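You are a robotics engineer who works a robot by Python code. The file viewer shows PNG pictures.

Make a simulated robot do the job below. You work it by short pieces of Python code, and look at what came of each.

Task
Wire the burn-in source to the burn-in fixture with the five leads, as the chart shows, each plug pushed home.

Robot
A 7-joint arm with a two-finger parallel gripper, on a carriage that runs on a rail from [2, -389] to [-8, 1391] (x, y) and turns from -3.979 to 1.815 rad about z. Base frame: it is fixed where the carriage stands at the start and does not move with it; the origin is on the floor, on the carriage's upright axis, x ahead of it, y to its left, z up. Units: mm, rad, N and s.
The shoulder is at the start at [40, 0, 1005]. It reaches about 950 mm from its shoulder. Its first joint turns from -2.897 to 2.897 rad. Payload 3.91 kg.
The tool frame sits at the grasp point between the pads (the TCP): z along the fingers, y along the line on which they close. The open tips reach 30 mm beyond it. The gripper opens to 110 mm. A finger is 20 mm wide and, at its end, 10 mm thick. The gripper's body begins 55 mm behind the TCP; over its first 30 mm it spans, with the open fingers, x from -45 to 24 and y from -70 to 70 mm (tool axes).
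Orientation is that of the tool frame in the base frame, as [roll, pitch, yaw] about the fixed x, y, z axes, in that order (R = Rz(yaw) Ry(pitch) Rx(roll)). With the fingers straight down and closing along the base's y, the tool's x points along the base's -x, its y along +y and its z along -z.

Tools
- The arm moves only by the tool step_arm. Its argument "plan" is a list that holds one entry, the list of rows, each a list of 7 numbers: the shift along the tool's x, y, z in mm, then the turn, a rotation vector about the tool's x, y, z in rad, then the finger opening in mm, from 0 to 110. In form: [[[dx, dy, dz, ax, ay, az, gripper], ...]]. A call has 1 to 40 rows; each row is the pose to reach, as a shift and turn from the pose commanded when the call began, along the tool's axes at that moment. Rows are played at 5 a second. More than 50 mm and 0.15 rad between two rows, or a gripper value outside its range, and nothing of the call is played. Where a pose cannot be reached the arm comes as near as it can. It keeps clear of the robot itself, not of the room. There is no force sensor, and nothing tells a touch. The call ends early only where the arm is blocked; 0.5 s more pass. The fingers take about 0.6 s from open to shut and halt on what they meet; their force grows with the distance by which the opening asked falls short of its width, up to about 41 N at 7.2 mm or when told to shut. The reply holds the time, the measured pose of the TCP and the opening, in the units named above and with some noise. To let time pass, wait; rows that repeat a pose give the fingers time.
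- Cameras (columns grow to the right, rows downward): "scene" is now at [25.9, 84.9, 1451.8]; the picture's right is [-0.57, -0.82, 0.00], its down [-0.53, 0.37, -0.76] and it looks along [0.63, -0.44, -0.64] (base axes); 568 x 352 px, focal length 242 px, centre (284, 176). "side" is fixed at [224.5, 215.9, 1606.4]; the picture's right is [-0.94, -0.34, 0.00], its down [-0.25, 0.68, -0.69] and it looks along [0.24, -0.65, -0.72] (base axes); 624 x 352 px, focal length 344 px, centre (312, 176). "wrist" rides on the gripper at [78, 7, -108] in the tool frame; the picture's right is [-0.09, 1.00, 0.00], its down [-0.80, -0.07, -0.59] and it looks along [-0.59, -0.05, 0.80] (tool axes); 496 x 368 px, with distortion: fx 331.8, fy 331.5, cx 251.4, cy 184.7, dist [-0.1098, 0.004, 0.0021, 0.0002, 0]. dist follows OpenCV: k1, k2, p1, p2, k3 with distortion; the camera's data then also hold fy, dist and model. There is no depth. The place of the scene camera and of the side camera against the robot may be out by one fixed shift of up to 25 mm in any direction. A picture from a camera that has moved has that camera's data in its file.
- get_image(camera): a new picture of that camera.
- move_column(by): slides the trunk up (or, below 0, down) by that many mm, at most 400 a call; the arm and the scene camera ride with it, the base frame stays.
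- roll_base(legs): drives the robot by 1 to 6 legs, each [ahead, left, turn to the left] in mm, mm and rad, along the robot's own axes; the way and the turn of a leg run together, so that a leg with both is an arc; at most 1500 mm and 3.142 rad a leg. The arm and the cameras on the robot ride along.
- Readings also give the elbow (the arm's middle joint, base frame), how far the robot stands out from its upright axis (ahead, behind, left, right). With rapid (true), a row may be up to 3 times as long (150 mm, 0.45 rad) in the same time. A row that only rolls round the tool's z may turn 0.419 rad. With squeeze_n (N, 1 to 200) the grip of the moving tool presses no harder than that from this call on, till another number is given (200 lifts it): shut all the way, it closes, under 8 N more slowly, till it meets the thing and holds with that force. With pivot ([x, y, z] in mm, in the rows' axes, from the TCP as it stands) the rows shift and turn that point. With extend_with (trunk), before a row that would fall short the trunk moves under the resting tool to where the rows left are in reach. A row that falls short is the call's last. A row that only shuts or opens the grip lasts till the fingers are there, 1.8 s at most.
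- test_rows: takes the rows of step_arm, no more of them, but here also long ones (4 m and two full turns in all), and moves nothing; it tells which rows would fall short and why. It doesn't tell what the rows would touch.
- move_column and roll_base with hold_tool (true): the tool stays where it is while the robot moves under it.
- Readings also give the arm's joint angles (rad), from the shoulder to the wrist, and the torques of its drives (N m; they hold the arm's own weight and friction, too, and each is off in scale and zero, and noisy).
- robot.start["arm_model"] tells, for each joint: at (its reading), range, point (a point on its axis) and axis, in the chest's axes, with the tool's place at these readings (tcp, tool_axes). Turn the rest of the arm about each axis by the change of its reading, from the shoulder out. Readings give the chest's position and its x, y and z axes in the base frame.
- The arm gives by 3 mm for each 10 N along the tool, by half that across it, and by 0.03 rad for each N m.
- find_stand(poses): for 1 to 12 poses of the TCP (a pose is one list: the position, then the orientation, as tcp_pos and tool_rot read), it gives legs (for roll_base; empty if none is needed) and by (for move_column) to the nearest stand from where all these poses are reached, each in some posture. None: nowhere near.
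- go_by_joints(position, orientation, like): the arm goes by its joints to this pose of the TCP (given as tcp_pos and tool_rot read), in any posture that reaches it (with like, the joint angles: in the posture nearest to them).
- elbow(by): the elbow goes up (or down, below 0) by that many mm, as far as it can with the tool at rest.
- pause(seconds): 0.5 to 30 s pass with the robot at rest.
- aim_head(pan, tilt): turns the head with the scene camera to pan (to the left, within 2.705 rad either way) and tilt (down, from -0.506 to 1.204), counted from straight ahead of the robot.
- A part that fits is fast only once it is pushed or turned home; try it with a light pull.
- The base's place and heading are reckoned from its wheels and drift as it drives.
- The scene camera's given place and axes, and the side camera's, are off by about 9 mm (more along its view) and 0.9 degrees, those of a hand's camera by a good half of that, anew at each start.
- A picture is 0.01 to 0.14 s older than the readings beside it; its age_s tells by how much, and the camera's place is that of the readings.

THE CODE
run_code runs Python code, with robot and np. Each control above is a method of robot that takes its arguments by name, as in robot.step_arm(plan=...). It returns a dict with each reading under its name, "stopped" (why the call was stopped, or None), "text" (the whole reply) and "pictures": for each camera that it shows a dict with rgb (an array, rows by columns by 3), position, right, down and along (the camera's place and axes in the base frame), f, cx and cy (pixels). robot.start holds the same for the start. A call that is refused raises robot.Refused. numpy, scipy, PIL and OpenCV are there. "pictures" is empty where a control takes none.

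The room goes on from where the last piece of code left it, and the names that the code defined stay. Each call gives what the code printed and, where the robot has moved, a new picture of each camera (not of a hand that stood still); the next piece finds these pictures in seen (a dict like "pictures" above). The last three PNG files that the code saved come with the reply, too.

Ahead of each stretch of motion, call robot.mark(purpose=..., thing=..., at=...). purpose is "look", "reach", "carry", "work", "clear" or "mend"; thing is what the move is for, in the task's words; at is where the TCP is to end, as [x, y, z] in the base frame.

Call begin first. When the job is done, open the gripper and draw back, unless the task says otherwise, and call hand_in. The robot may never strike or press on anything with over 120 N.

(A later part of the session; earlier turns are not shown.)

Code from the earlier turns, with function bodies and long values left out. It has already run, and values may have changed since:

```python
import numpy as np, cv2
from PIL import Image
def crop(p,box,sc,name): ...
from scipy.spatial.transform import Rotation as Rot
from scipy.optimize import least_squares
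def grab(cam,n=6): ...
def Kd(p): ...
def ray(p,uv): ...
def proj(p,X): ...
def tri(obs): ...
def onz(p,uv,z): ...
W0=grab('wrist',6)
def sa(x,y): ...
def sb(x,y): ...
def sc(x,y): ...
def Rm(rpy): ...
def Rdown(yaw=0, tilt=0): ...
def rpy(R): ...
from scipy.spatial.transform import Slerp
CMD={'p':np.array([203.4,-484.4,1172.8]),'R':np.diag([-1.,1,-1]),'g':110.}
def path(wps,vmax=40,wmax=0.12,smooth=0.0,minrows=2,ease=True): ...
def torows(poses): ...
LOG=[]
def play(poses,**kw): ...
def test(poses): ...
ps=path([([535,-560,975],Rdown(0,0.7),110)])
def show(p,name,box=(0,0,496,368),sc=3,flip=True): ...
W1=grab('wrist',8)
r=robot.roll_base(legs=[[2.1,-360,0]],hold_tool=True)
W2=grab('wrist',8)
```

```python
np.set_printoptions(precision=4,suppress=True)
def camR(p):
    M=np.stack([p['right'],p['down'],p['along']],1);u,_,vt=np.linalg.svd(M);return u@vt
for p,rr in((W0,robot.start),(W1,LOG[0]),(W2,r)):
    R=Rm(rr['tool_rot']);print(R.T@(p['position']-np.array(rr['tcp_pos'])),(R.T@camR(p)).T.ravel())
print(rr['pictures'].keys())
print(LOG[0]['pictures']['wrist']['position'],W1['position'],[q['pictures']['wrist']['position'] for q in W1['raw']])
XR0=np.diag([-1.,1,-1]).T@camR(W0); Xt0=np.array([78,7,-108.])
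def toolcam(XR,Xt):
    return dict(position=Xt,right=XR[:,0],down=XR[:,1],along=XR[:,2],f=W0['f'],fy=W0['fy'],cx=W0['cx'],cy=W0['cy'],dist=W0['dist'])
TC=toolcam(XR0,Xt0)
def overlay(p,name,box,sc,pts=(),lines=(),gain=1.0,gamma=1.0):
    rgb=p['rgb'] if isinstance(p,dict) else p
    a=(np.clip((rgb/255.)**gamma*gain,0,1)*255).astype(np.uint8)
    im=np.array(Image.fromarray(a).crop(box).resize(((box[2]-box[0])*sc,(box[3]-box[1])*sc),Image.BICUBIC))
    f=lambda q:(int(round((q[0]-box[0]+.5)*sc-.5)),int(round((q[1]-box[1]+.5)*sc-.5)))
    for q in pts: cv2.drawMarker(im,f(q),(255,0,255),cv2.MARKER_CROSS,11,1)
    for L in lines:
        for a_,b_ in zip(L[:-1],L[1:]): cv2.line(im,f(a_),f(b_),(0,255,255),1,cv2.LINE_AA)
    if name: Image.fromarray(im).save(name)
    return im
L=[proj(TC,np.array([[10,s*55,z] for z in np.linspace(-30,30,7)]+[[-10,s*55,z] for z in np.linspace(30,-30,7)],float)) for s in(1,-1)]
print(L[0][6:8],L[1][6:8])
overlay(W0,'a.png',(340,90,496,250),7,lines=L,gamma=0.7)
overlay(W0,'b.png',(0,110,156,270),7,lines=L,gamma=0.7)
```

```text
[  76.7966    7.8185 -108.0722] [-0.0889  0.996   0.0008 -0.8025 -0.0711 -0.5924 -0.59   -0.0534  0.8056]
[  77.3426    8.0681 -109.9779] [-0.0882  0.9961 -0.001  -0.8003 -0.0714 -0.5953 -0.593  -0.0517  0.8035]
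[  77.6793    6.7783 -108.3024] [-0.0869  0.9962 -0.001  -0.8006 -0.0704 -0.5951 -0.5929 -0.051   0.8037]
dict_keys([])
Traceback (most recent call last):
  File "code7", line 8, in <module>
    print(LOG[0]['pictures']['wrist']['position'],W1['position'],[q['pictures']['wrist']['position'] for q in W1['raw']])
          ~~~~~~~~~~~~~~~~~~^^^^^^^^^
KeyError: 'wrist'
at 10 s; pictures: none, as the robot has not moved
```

```python
print([q['pictures']['wrist']['position'] for q in W1['raw']],[q['pictures']['wrist']['position'] for q in W2['raw']],seen['wrist']['position'] if 'wrist' in seen else None)
XR0=np.diag([-1.,1,-1]).T@camR(W0); Xt0=np.array([78,7,-108.])
def toolcam(XR,Xt):
    return dict(position=Xt,right=XR[:,0],down=XR[:,1],along=XR[:,2],f=W0['f'],fy=W0['fy'],cx=W0['cx'],cy=W0['cy'],dist=W0['dist'])
TC=toolcam(XR0,Xt0)
def overlay(p,name,box,sc,pts=(),lines=(),gain=1.0,gamma=1.0):
    rgb=p['rgb'] if isinstance(p,dict) else p
    a=(np.clip((rgb/255.)**gamma*gain,0,1)*255).astype(np.uint8)
    im=np.array(Image.fromarray(a).crop(box).resize(((box[2]-box[0])*sc,(box[3]-box[1])*sc),Image.BICUBIC))
    f=lambda q:(int(round((q[0]-box[0]+.5)*sc-.5)),int(round((q[1]-box[1]+.5)*sc-.5)))
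    for q in pts: cv2.drawMarker(im,f(q),(255,0,255),cv2.MARKER_CROSS,11,1)
    for L in lines:
        for a_,b_ in zip(L[:-1],L[1:]): cv2.line(im,f(a_),f(b_),(0,255,255),1,cv2.LINE_AA)
    if name: Image.fromarray(im).save(name)
    return im
L=[proj(TC,np.array([[10,s*55,z] for z in np.linspace(-30,30,7)]+[[-10,s*55,z] for z in np.linspace(30,-30,7)],float)) for s in(1,-1)]
print(L[0][6:8],L[1][6:8])
overlay(W0,'a.png',(340,90,496,250),7,lines=L,gamma=0.7)
overlay(W0,'b.png',(0,110,156,270),7,lines=L,gamma=0.7)
```

```text
[array([ 403.6, -552.2, 1008.1]), array([ 403.6, -552.2, 1008.1]), array([ 403.6, -552.2, 1008.1]), array([ 403.6, -552.2, 1008.1]), array([ 403.6, -552.2, 1008.1]), array([ 403.6, -552.2, 1008.1]), array([ 403.6, -552.2, 1008.1]), array([ 403.6, -552.2, 1008.1])] [array([ 405.8, -551.9, 1007.6]), array([ 405.8, -551.9, 1007.6]), array([ 405.8, -551.9, 1007.6]), array([ 405.8, -551.9, 1007.6]), array([ 405.8, -551.9, 1007.6]), array([ 405.8, -551.9, 1007.6]), array([ 405.8, -551.9, 1007.6]), array([ 405.8, -551.9, 1007.6])] [ 405.8 -551.9 1007.6]
[[369.3272 117.5536]
 [364.8954 154.7708]] [[134.0379 136.6083]
 [145.3019 171.3246]]
at 10 s; pictures: a.png, b.png
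```

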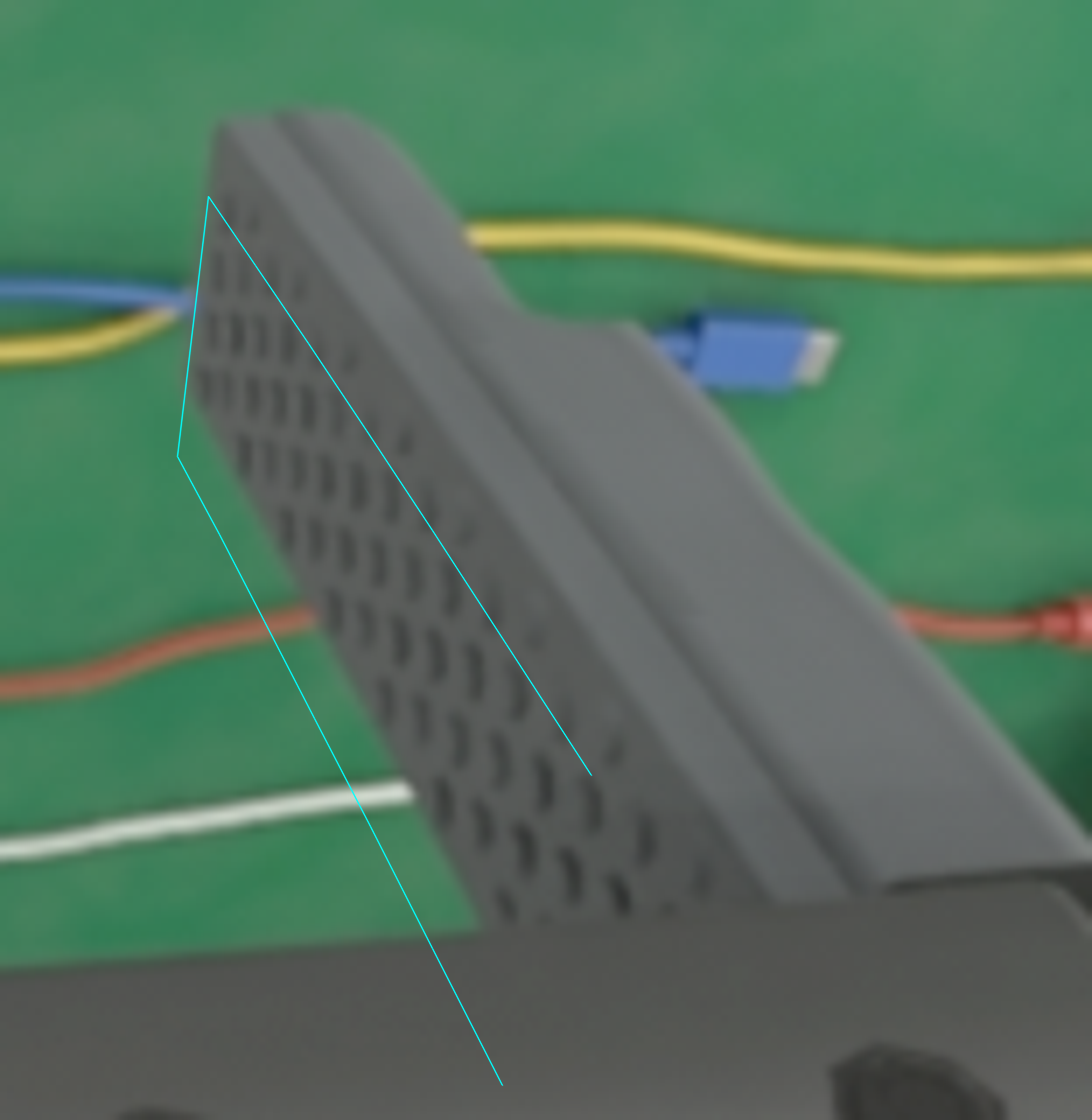

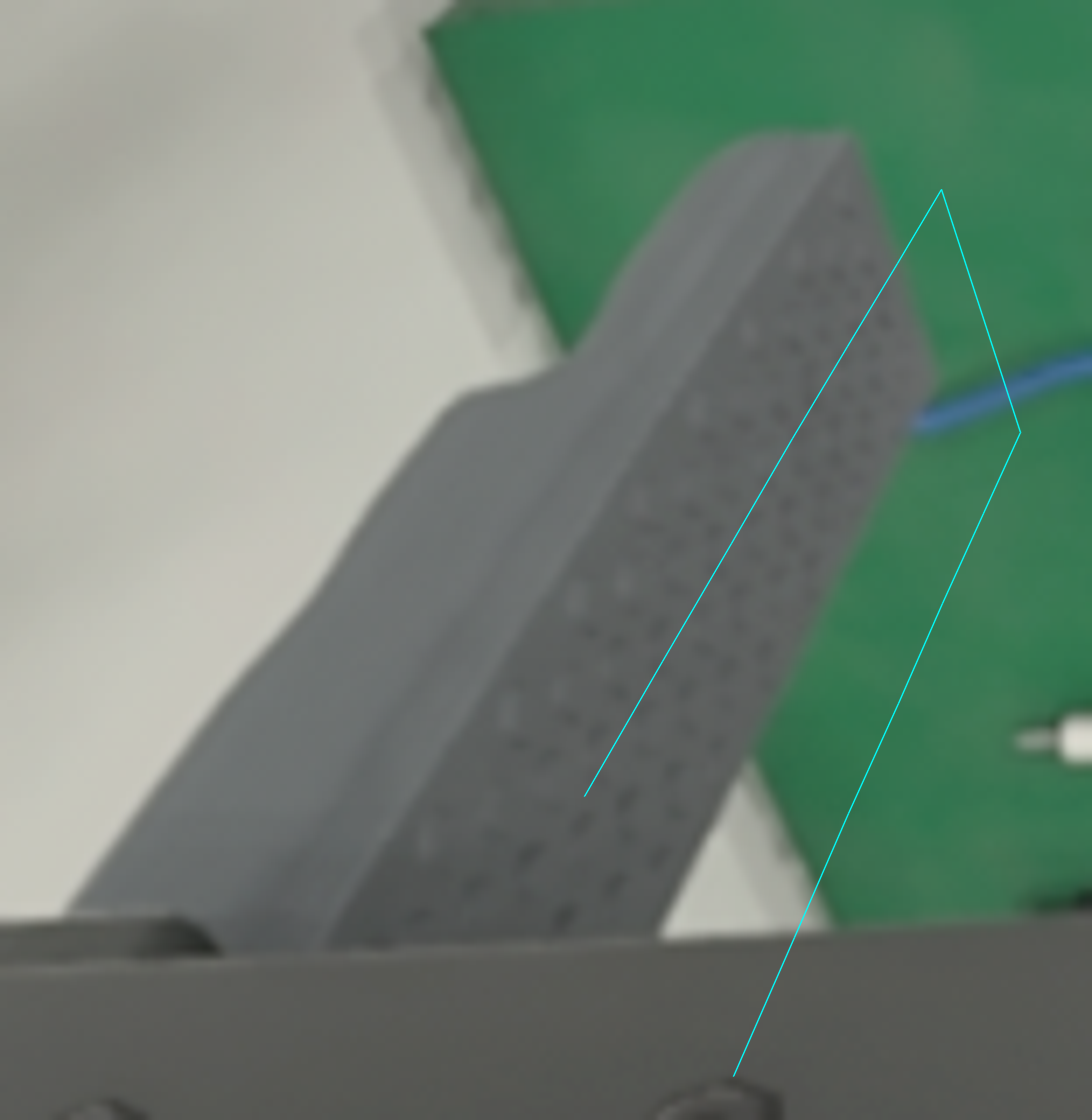

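```python
np.set_printoptions(precision=2,suppress=True)
def campose(p,R,XR=None,Xt=None):
    XR=XR0 if XR is None else XR;Xt=Xt0 if Xt is None else Xt
    return toolcam(R@XR,np.array(p)+R@Xt)
def toolfrom(pic):
    R=camR(pic)@XR0.T;return pic['position']-R@Xt0,R
print(toolfrom(W0),toolfrom(W1),toolfrom(W2))
CMD['p'],CMD['R']=toolfrom(W2)
tgt=([545,-300,980],Rdown(0.3,0.6),110)
c=campose(tgt[0],tgt[1]);print(proj(c,np.array([[633,y,875] for y in(-165,-207,-250,-292,-335,-378)]+[[608,-131,822]],float)))
ps=path([tgt]);test(ps)
robot.mark(purpose="reach",thing="black lead's left plug, past the source's sockets",at=[608,-131,848])
r=play(ps)
W3=grab('wrist',8);show(W3,'a.png');print(toolfrom(W3)[0],Rot.from_matrix(toolfrom(W3)[1]@CMD['R'].T).as_rotvec()*1000)
```

```text
(array([ 204. , -483.4, 1173. ]), array([[-1., -0.,  0.],
       [ 0.,  1.,  0.],
       [ 0., -0., -1.]])) (array([ 532.93, -559.04,  976.09]), array([[-0.76, -0.  ,  0.65],
       [-0.  ,  1.  ,  0.  ],
       [-0.65,  0.  , -0.76]])) (array([ 535.15, -558.22,  975.57]), array([[-0.76, -0.01,  0.65],
       [-0.  ,  1.  ,  0.  ],
       [-0.65,  0.  , -0.76]]))
[[374.91 107.36]
 [330.86 102.44]
 [281.37  97.41]
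 [228.91  92.6 ]
 [171.51  87.98]
 [111.3   83.9 ]
 [410.73  46.28]]
every row is in reach
t 12.7 stopped None tcp [546.1, -301.0, 979.7] err [ 1.1 -1.  -0.3] rot err mrad [ 1.38  5.65 -5.39] open 110.0 
  q [0.244, 0.197, 0.339, 2.145, 0.269, 0.237, -0.464] tau [-0.12, -11.91, 0.37, -7.42, 0.04, -0.54, -0.02] chest [2.7, -360.6, 1005.4]
[ 546.08 -298.65  981.87] [ 2.56  3.42 -3.5 ]
at 13 s; pictures: scene, wrist, side, a.png
```

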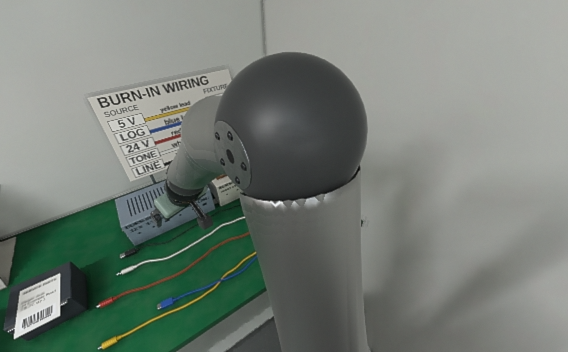

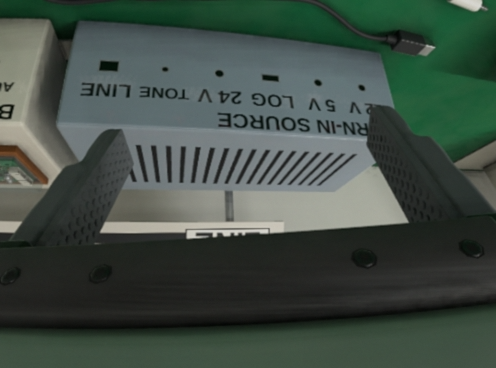

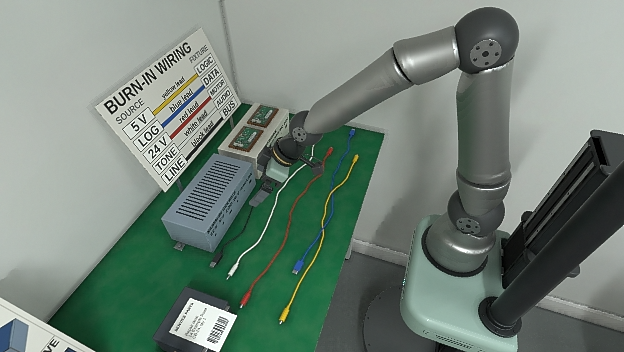

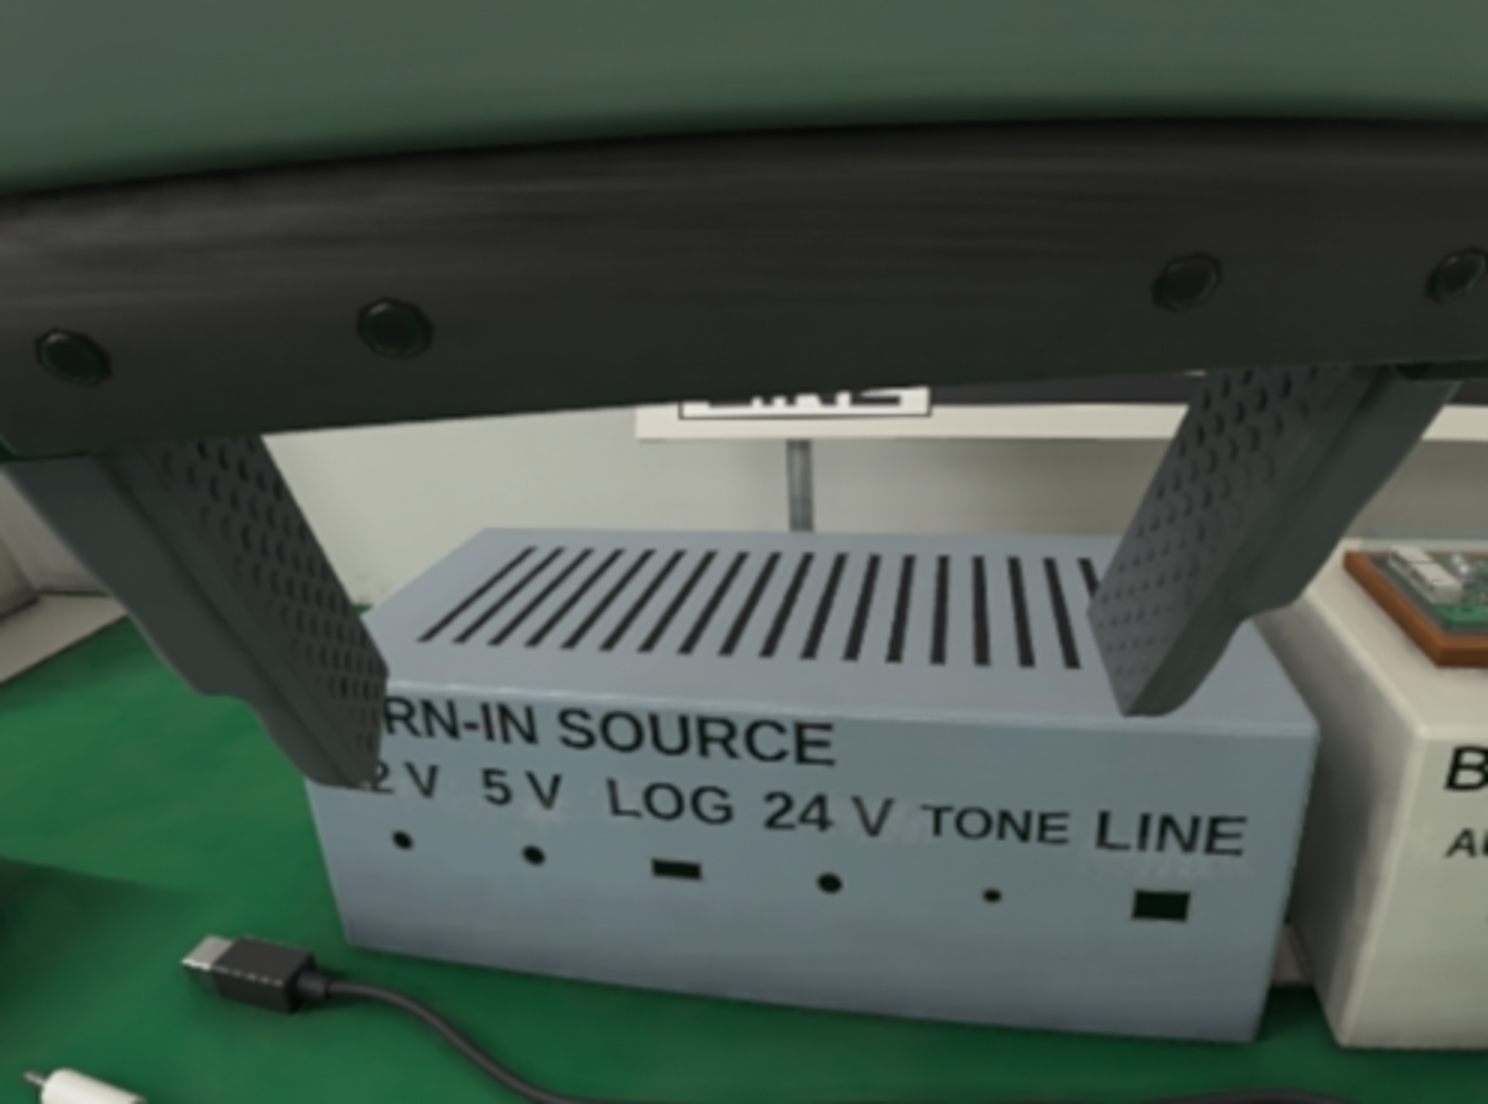

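```python
def fl(x,y): return (495-(x/3-.5),367-(y/3-.5))   # from the flipped 3x view
def gray(p): return p['rgb'].astype(float)@np.array([.3,.5,.2])
def blob(p,uv,r=10):
    g=gray(p);u,v=int(round(uv[0])),int(round(uv[1]))
    for it in range(2):
        w=g[v-r:v+r+1,u-r:u+r+1];yy,xx=np.mgrid[-r:r+1,-r:r+1]
        bg=np.percentile(w,75);mn=w.min();m=(w<(bg+mn)/2).astype(np.uint8)
        n,lab=cv2.connectedComponents(m)
        best=min(range(1,n),key=lambda k:np.hypot(xx[lab==k].mean(),yy[lab==k].mean()))
        core=(lab==best).astype(np.uint8);big=cv2.dilate(core,np.ones((5,5),np.uint8))>0
        out=(~(cv2.dilate(m,np.ones((5,5),np.uint8))>0))
        A=np.stack([xx[out],yy[out],np.ones(out.sum())],1);co=np.linalg.lstsq(A,w[out],rcond=None)[0]
        B=co[0]*xx+co[1]*yy+co[2];a=np.clip((B-w)/(B-mn),0,1)*big
        c=np.array([(a*xx).sum()/a.sum()+u,(a*yy).sum()/a.sum()+v]);u,v=int(round(c[0])),int(round(c[1]))
    return c,a.sum()
SRC=['12V','5V','LOG','24V','TONE','LINE'];FIX=['AUDIO','LOGIC','MOTOR','DATA','MIC','BUS']
VIEWS={'W1':W1,'W2':W2,'W3':W3};OBS=[]
for vn,names,uvs in(('W1',['LINE']+FIX,[(47,935),(338,923),(494,912),(651,900),(808,885),(960,869),(1106,852)]),('W2',['LINE']+FIX,[(49,938),(341,926),(497,915),(654,903),(811,888),(964,872),(1110,855)]),('W3',SRC,[(402,840),(534,855),(677,870),(830,883),(992,896),(1161,906)])):
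    for n,uv in zip(names,uvs):
        c,a=blob(VIEWS[vn],fl(*uv),12);OBS.append((vn,n,c));print(vn,n,c,round(a,1))
ob=lambda v,n:[o[2] for o in OBS if o[0]==v and o[1]==n][0]
X,e=tri([(W2,ob('W2','LINE')),(W3,ob('W3','LINE'))]);print(X,e)
def onx(p,uv,x):
    o,v=ray(p,uv);return o+v*(x-o[0])/v[0]
for n in SRC: print(n,onz(W3,ob('W3',n),X[2]),onx(W3,ob('W3',n),X[0]))
for n in FIX: print(n,onz(W2,ob('W2',n),X[2]),onx(W2,ob('W2',n),X[0]))
for nm,uv in dict(BL=(350,943),BR=(1255,1040),TR=(1315,733),TL=(290,680)).items(): print('src',nm,onx(W3,fl(*uv),X[0]))
for nm,uv in dict(BL=(270,1063),BR=(1196,972),TL=(195,757),TR=(1220,672),sBR=(190,1066),sTR=(108,765)).items(): print('fix',nm,onx(W2,fl(*uv),X[0]))
overlay(W3,'a.png',(370,15,450,75),14,gamma=0.6);overlay(W2,'b.png',(0,0,110,45),11,gamma=0.6)
```

```text
W1 LINE [480.15  55.85] 131.9
W1 AUDIO [382.63  59.69] 23.3
W1 LOGIC [330.74  63.21] 49.2
W1 MOTOR [278.36  67.36] 48.8
W1 DATA [226.3  72.3] 108.5
W1 MIC [175.51  77.8 ] 23.4
W1 BUS [126.76  83.71] 148.9
W2 LINE [479.43  55.09] 131.8
W2 AUDIO [381.79  58.8 ] 23.5
W2 LOGIC [329.88  62.31] 49.4
W2 MOTOR [277.38  66.43] 49.9
W2 DATA [225.16  71.37] 109.4
W2 MIC [174.17  76.84] 23.3
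W2 BUS [125.24  82.75] 151.2
W3 12V [361.31  87.37] 26.7
W3 5V [317.6   82.37] 32.0
W3 LOG [269.91  77.58] 82.7
W3 24V [218.92  73.06] 38.5
W3 TONE [164.74  68.86] 19.3
W3 LINE [108.42  65.65] 171.1
[ 625.92 -378.83  864.62] [1.2, 1.2]
12V [ 625.23 -179.71  864.62] [ 625.92 -179.2   864.07]
5V [ 625.59 -219.47  864.62] [ 625.92 -219.29  864.36]
LOG [ 626.12 -259.37  864.62] [ 625.92 -259.44  864.79]
24V [ 626.63 -299.16  864.62] [ 625.92 -299.26  865.19]
TONE [ 627.04 -339.16  864.62] [ 625.92 -339.1   865.52]
LINE [ 627.81 -379.25  864.62] [ 625.92 -378.78  866.14]
AUDIO [ 624.59 -458.69  864.62] [ 625.92 -458.12  863.75]
LOGIC [ 625.28 -498.22  864.62] [ 625.92 -498.07  864.2 ]
MOTOR [ 625.71 -537.87  864.62] [ 625.92 -537.85  864.48]
DATA [ 626.32 -577.64  864.62] [ 625.92 -577.59  864.88]
MIC [ 626.9  -617.49  864.62] [ 625.92 -617.2   865.26]
BUS [ 627.47 -657.4   864.62] [ 625.92 -656.66  865.62]
src BL [ 625.92 -151.94  822.16]
src BR [ 625.92 -407.4   824.98]
src TR [ 625.92 -405.94  914.62]
src TL [ 625.92 -154.22  912.73]
fix BL [ 625.92 -430.29  821.54]
fix BR [ 625.92 -684.61  824.25]
fix TL [ 625.92 -430.47  912.54]
fix TR [ 625.92 -683.14  913.94]
fix sBR [ 625.92 -407.4   821.06]
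fix sTR [ 625.92 -407.78  911.57]
at 13 s; pictures: a.png, b.png
```

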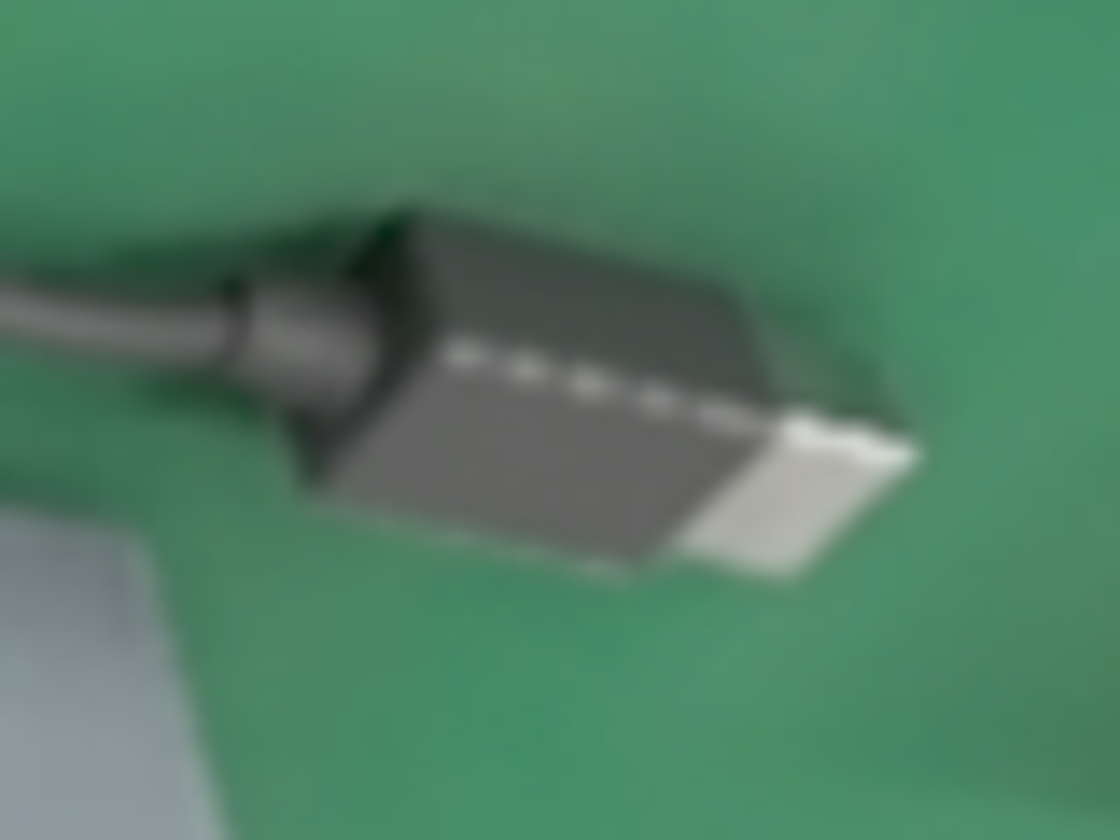

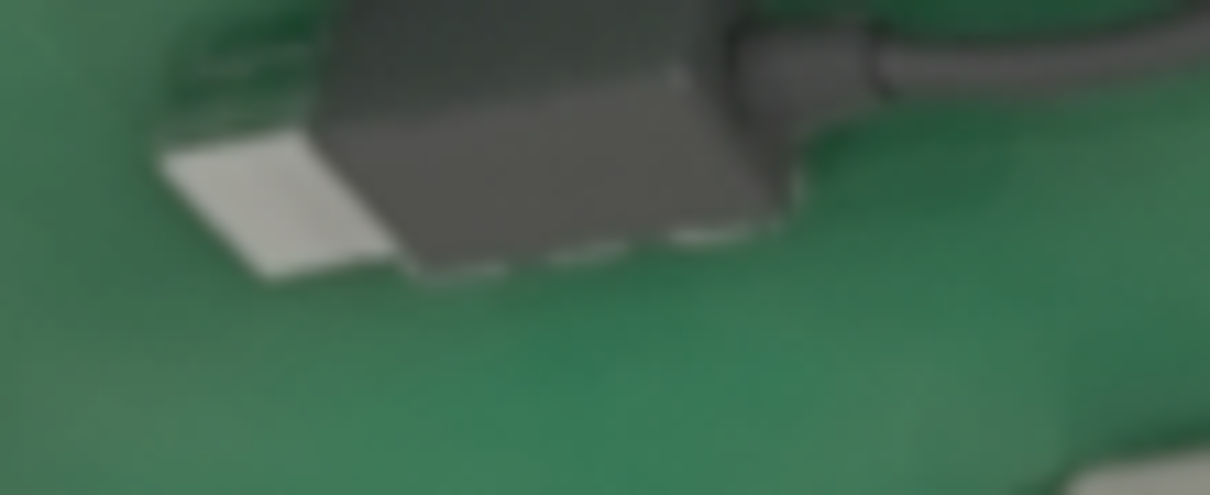

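```python
def cr(box,sc): return lambda x,y:np.array([box[0]+(x+.5)/sc-.5,box[1]+(y+.5)/sc-.5])
fa=cr((340,90),7);fb=cr((0,110),7)
FING=[((10,55,30),fa(219,119)),((-10,55,30),fa(190,395)),((10,-55,30),fb(857,127)),((-10,-55,30),fb(941,381))]
K0,D0_=Kd(W0)
def projc(c):
    x=c[...,0]/c[...,2];y=c[...,1]/c[...,2];r2=x*x+y*y;k1,k2,p1,p2,k3=D0_
    f=1+k1*r2+k2*r2*r2
    return np.stack([K0[0,0]*(x*f+2*p1*x*y+p2*(r2+2*x*x))+K0[0,2],K0[1,1]*(y*f+p1*(r2+2*y*y)+2*p2*x*y)+K0[1,2]],-1)
rv=lambda v:Rot.from_rotvec(v).as_matrix()
FREE={}   # name -> start guess
SIG={'pos':0.5,'rot':0.0015,'px':0.2,'fing':1.0}
def sockpos(x,n):
    if n in SRC: b=x[6:10];k=SRC.index(n)
    else: b=x[10:14];k=FIX.index(n)
    return np.array([b[0],b[1],b[2]])+(2.5-k)*x[14]*np.array([-np.sin(b[3]),np.cos(b[3]),0])
def bundle(verbose=True,skip=()):
    global BA
    vs=[v for v in VIEWS if v not in skip and any(o[0]==v for o in OBS)];fs=list(FREE)
    T={v:toolfrom(VIEWS[v]) for v in vs}
    x0=np.r_[np.zeros(6),626,-279,865,0,626,-558,865,0,40,np.zeros(6*len(vs)),np.ravel([FREE[f] for f in fs])]
    def cam(x,v):
        i=15+6*vs.index(v);p,R=T[v];R=rv(x[i+3:i+6])@R;p=p+x[i:i+3]
        return p+R@(Xt0+x[:3]),R@rv(x[3:6])@XR0
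    def res(x):
        C={v:cam(x,v) for v in vs};out=[]
        for o in OBS:
            v,n,uv=o[:3]
            if v not in C: continue
            P=sockpos(x,n) if n in SRC+FIX else x[15+6*len(vs)+3*fs.index(n):][:3]
            out.append((projc(C[v][1].T@(P-C[v][0]))-uv)/(o[3] if len(o)>3 else SIG['px']))
        for P,uv in FING: out.append((projc((rv(x[3:6])@XR0).T@(np.array(P)-Xt0-x[:3]))-uv)/SIG['fing'])
        out+=[x[:3]/6,x[3:6]/0.01,[(x[14]-40)/0.5,(x[8]-x[12])/0.2]]
        for j,v in enumerate(vs):
            k=4 if v in('W0','W1') else 1
            out+=[x[15+6*j:18+6*j]/SIG['pos']/k,x[18+6*j:21+6*j]/SIG['rot']/k]
        return np.concatenate(out)
    s=least_squares(res,x0,x_scale='jac');x=s.x;cov=np.linalg.inv(s.jac.T@s.jac);sd=np.sqrt(np.diag(cov))
    BA=dict(x=x,XR=rv(x[3:6])@XR0,Xt=Xt0+x[:3],cams={v:toolcam(cam(x,v)[1],cam(x,v)[0]) for v in vs},free={f:x[15+6*len(vs)+3*i:][:3] for i,f in enumerate(fs)},res=s.fun,sd=sd)
    if verbose:
        print('cost',round(2*s.cost,1),'dof',len(s.fun)-len(x))
        print('Xt',BA['Xt'],'+-',sd[:3],'rot mrad',x[3:6]*1e3,'+-',sd[3:6]*1e3)
        print('src',x[6:9],x[9]*1e3,'+-',sd[6:9],sd[9]*1e3,'fix',x[10:13],x[13]*1e3,'+-',sd[10:13],sd[13]*1e3,'pitch',x[14],sd[14])
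        for j,v in enumerate(vs): print(v,x[15+6*j:18+6*j],x[18+6*j:21+6*j]*1e3)
        n=2*len([o for o in OBS if o[0] in vs]);print('rms',np.sqrt(np.mean(s.fun[:n]**2)),'max',np.abs(s.fun[:n]).max(),'fing',s.fun[n:n+2*len(FING)])
    return BA
def cal(pic):
    p,R=toolfrom(pic);c=campose(p,R,BA['XR'],BA['Xt']);c['rgb']=pic['rgb'];return c
bundle()
c3=BA['cams']['W3'];c2=BA['cams']['W2'];xs=BA['x'][6]
for nm,uv in dict(BL=(350,943),BR=(1255,1040),TR=(1315,733)).items(): print('src',nm,onx(c3,fl(*uv),xs))
for nm,uv in dict(BL=(270,1063),BR=(1196,972),TL=(195,757),TR=(1220,672),sBR=(190,1066),sTR=(108,765)).items(): print('fix',nm,onx(c2,fl(*uv),BA['x'][10]))
zt=onx(c3,fl(350,943),xs)[2]
fa=cr((370,15),14);fb=cr((0,0),11)
print('blkL',[onz(c3,fa(*q),zt+11) for q in((445,350),(780,425),(635,578),(310,495))],[onz(c3,fa(*q),zt+9.5) for q in((922,455),(790,582))],[onz(c3,fa(*q),zt) for q in((410,208),(735,288))])
print('blkR',[onz(c2,fb(*q),zt+11) for q in((685,70),(310,130),(420,280),(795,220))],[onz(c2,fb(*q),zt+9.5) for q in((155,155),(265,282))])
```

```text
cost 7.1 dof 41
Xt [  70.36    8.41 -102.4 ] +- [1.06 0.69 0.78] rot mrad [-3.2  -2.49  1.9 ] +- [3.36 7.57 2.62]
src [ 636.54 -274.08  863.9 ] 7.527773304247131 +- [1.49 0.81 0.93] 3.6836407247028498 fix [ 638.48 -555.65  863.95] 8.631088215694925 +- [1.49 0.66 0.95] 3.538181655154335 pitch 40.21833611480341 0.15995272453409712
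W1 [ 1.18  0.47 -1.03] [-1.08 -0.23  1.06]
W2 [-0.02  0.02 -0.13] [ 0.36  0.14 -0.11]
W3 [-0.05 -0.05  0.19] [ 0.08 -0.1  -0.08]
rms 0.20151406329067884 max 0.6000675919814569 fing [ 0.05 -0.53 -0.46  0.11 -0.13 -0.14  0.58  0.7 ]
src BL [ 636.54 -145.37  821.25]
src BR [ 636.54 -403.08  823.02]
src TR [ 636.54 -402.06  913.37]
fix BL [ 638.48 -426.42  820.79]
fix BR [ 638.48 -683.84  822.62]
fix TL [ 638.48 -426.86  912.83]
fix TR [ 638.48 -682.85  913.29]
fix sBR [ 638.48 -403.23  820.39]
fix sTR [ 638.48 -403.86  911.94]
blkL [array([ 606.12, -145.13,  832.25]), array([ 606.69, -119.69,  832.25]), array([ 621.33, -119.62,  832.25]), array([ 619.36, -145.86,  832.25])] [array([ 608.04, -106.85,  830.75]), array([ 620.63, -107.21,  830.75])] [array([ 605.61, -144.79,  821.25]), array([ 606.46, -119.64,  821.25])]
blkR [array([ 582.44, -680.56,  832.25]), array([ 580.88, -706.63,  832.25]), array([ 595.68, -708.67,  832.25]), array([ 596.78, -681.22,  832.25])] [array([ 581.38, -719.16,  830.75]), array([ 594.44, -720.28,  830.75])]
at 13 s; pictures: none, as the robot has not moved
```

```python
V=lambda *a:np.array(a,float)
ps=path([([610,-133,960],Rdown(np.pi/2,0),50)]);test(ps)
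r=play(ps)
W4=grab('wrist',8);show(W4,'a.png');print(toolfrom(W4)[0],Rot.from_matrix(toolfrom(W4)[1]@CMD['R'].T).as_rotvec()*1000)
D4=grab('side',6);S4=grab('scene',6)
overlay(D4,'b.png',(170,130,290,280),7,gamma=0.7);overlay(S4,'c.png',(70,130,200,270),7,gamma=0.7)
```

```text
every row is in reach
t 16.2 stopped None tcp [610.3, -134.2, 958.6] err [ 0.3 -1.2 -1.4] rot err mrad [1.   5.59 0.8 ] open 50.1 
  q [-0.124, 0.714, 0.419, 1.314, -0.291, 1.178, -1.004] tau [-0.28, -21.02, 1.71, -8.3, -0.16, 0.05, -0.04] chest [2.7, -360.5, 1005.4]
[ 609.51 -132.24  958.18] [0.29 6.82 4.53]
at 16 s; pictures: scene, wrist, side, a.png, b.png, c.png
```

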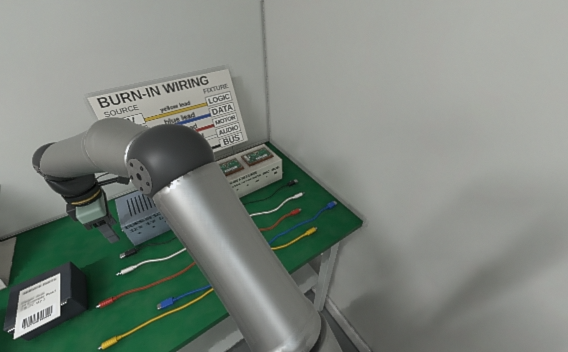

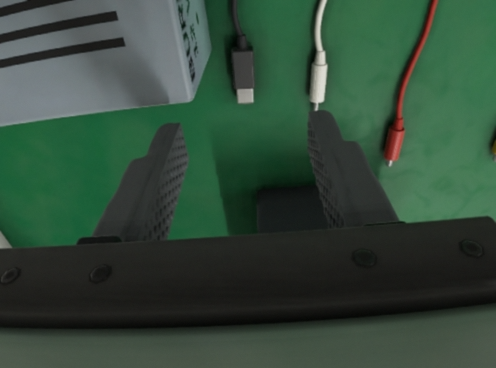

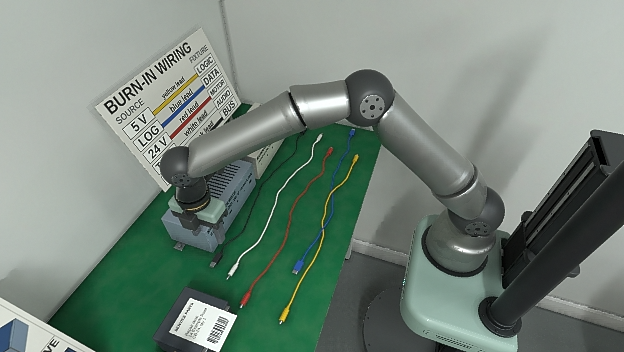

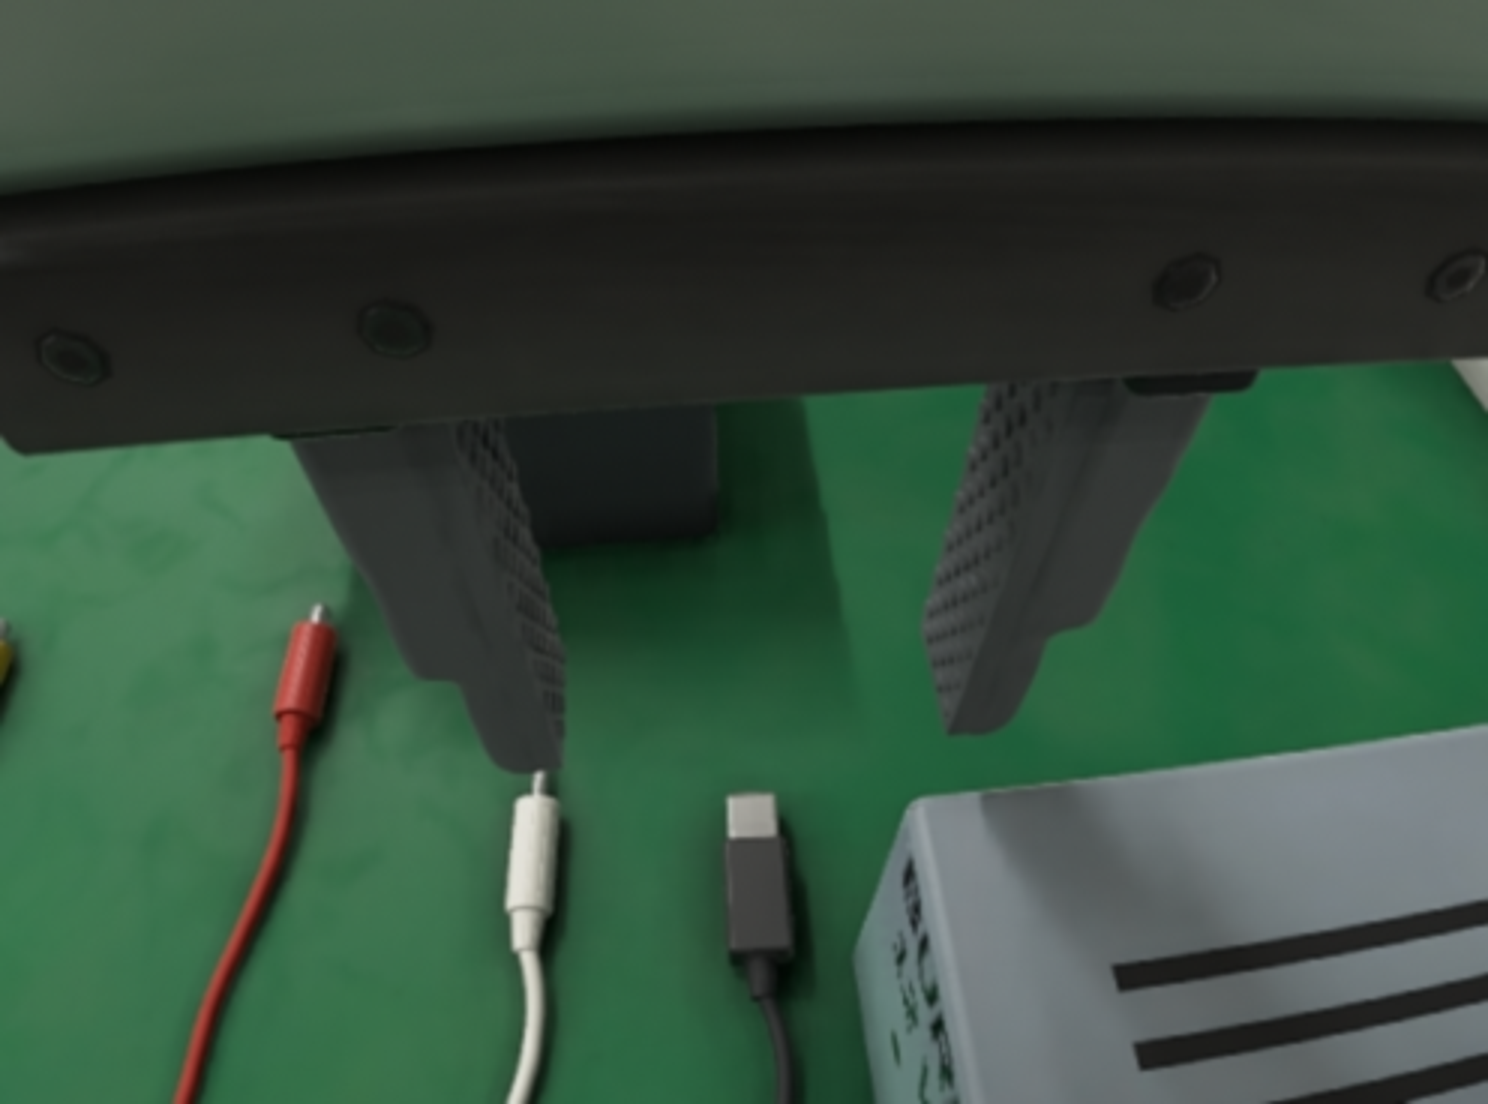

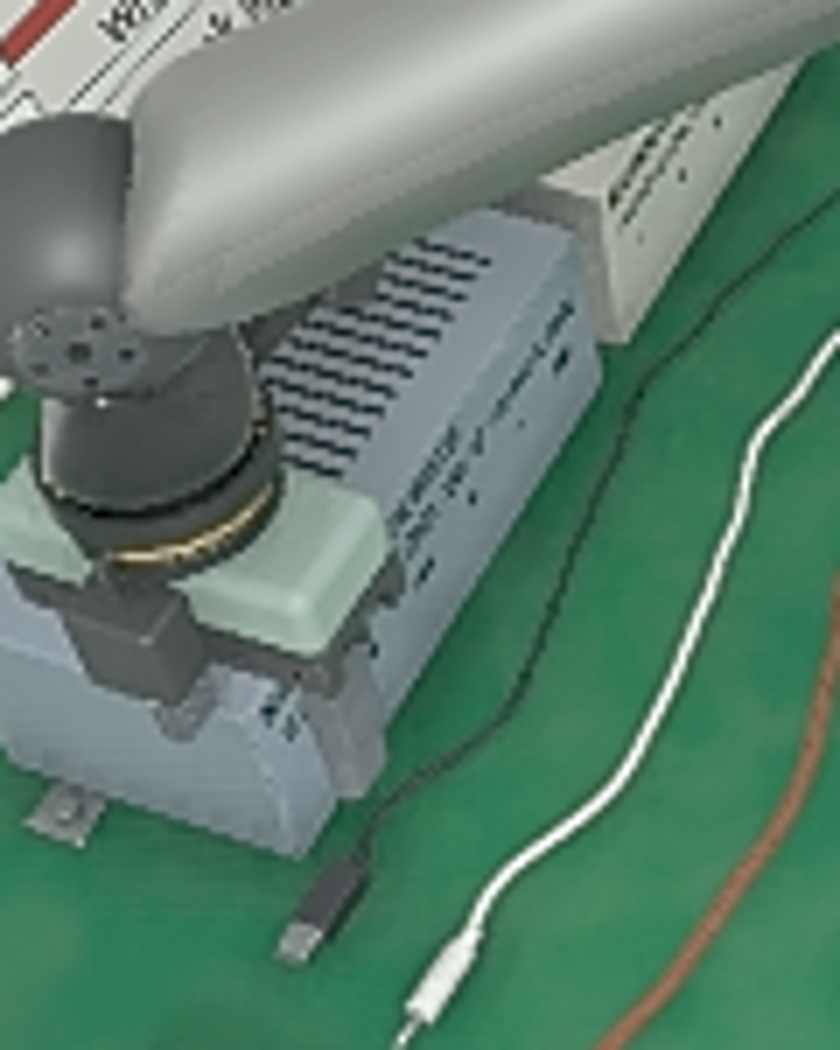

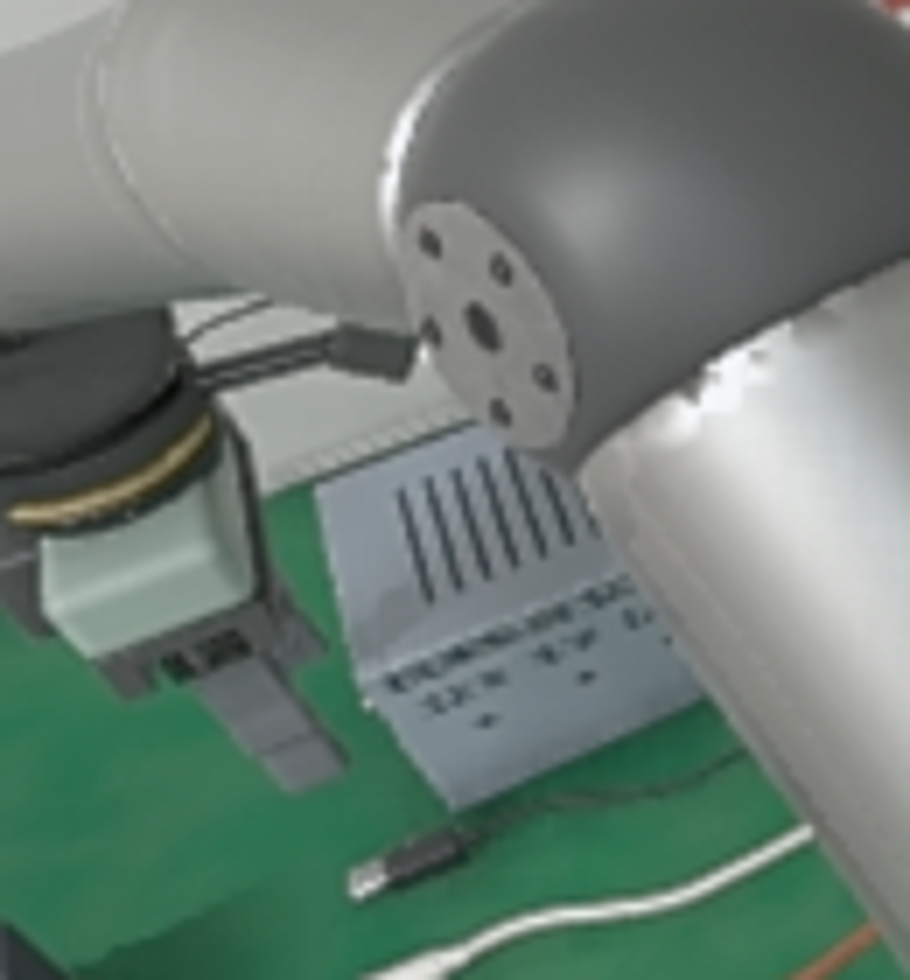

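```python
overlay(W4,'a.png',(100,0,280,130),7,gamma=0.7)
overlay(W4,'b.png',(150,40,350,190),6,gamma=0.6)
overlay(W3,'c.png',(290,20,450,200),6,gamma=0.7)
```

```text
at 16 s; pictures: a.png, b.png, c.png
```

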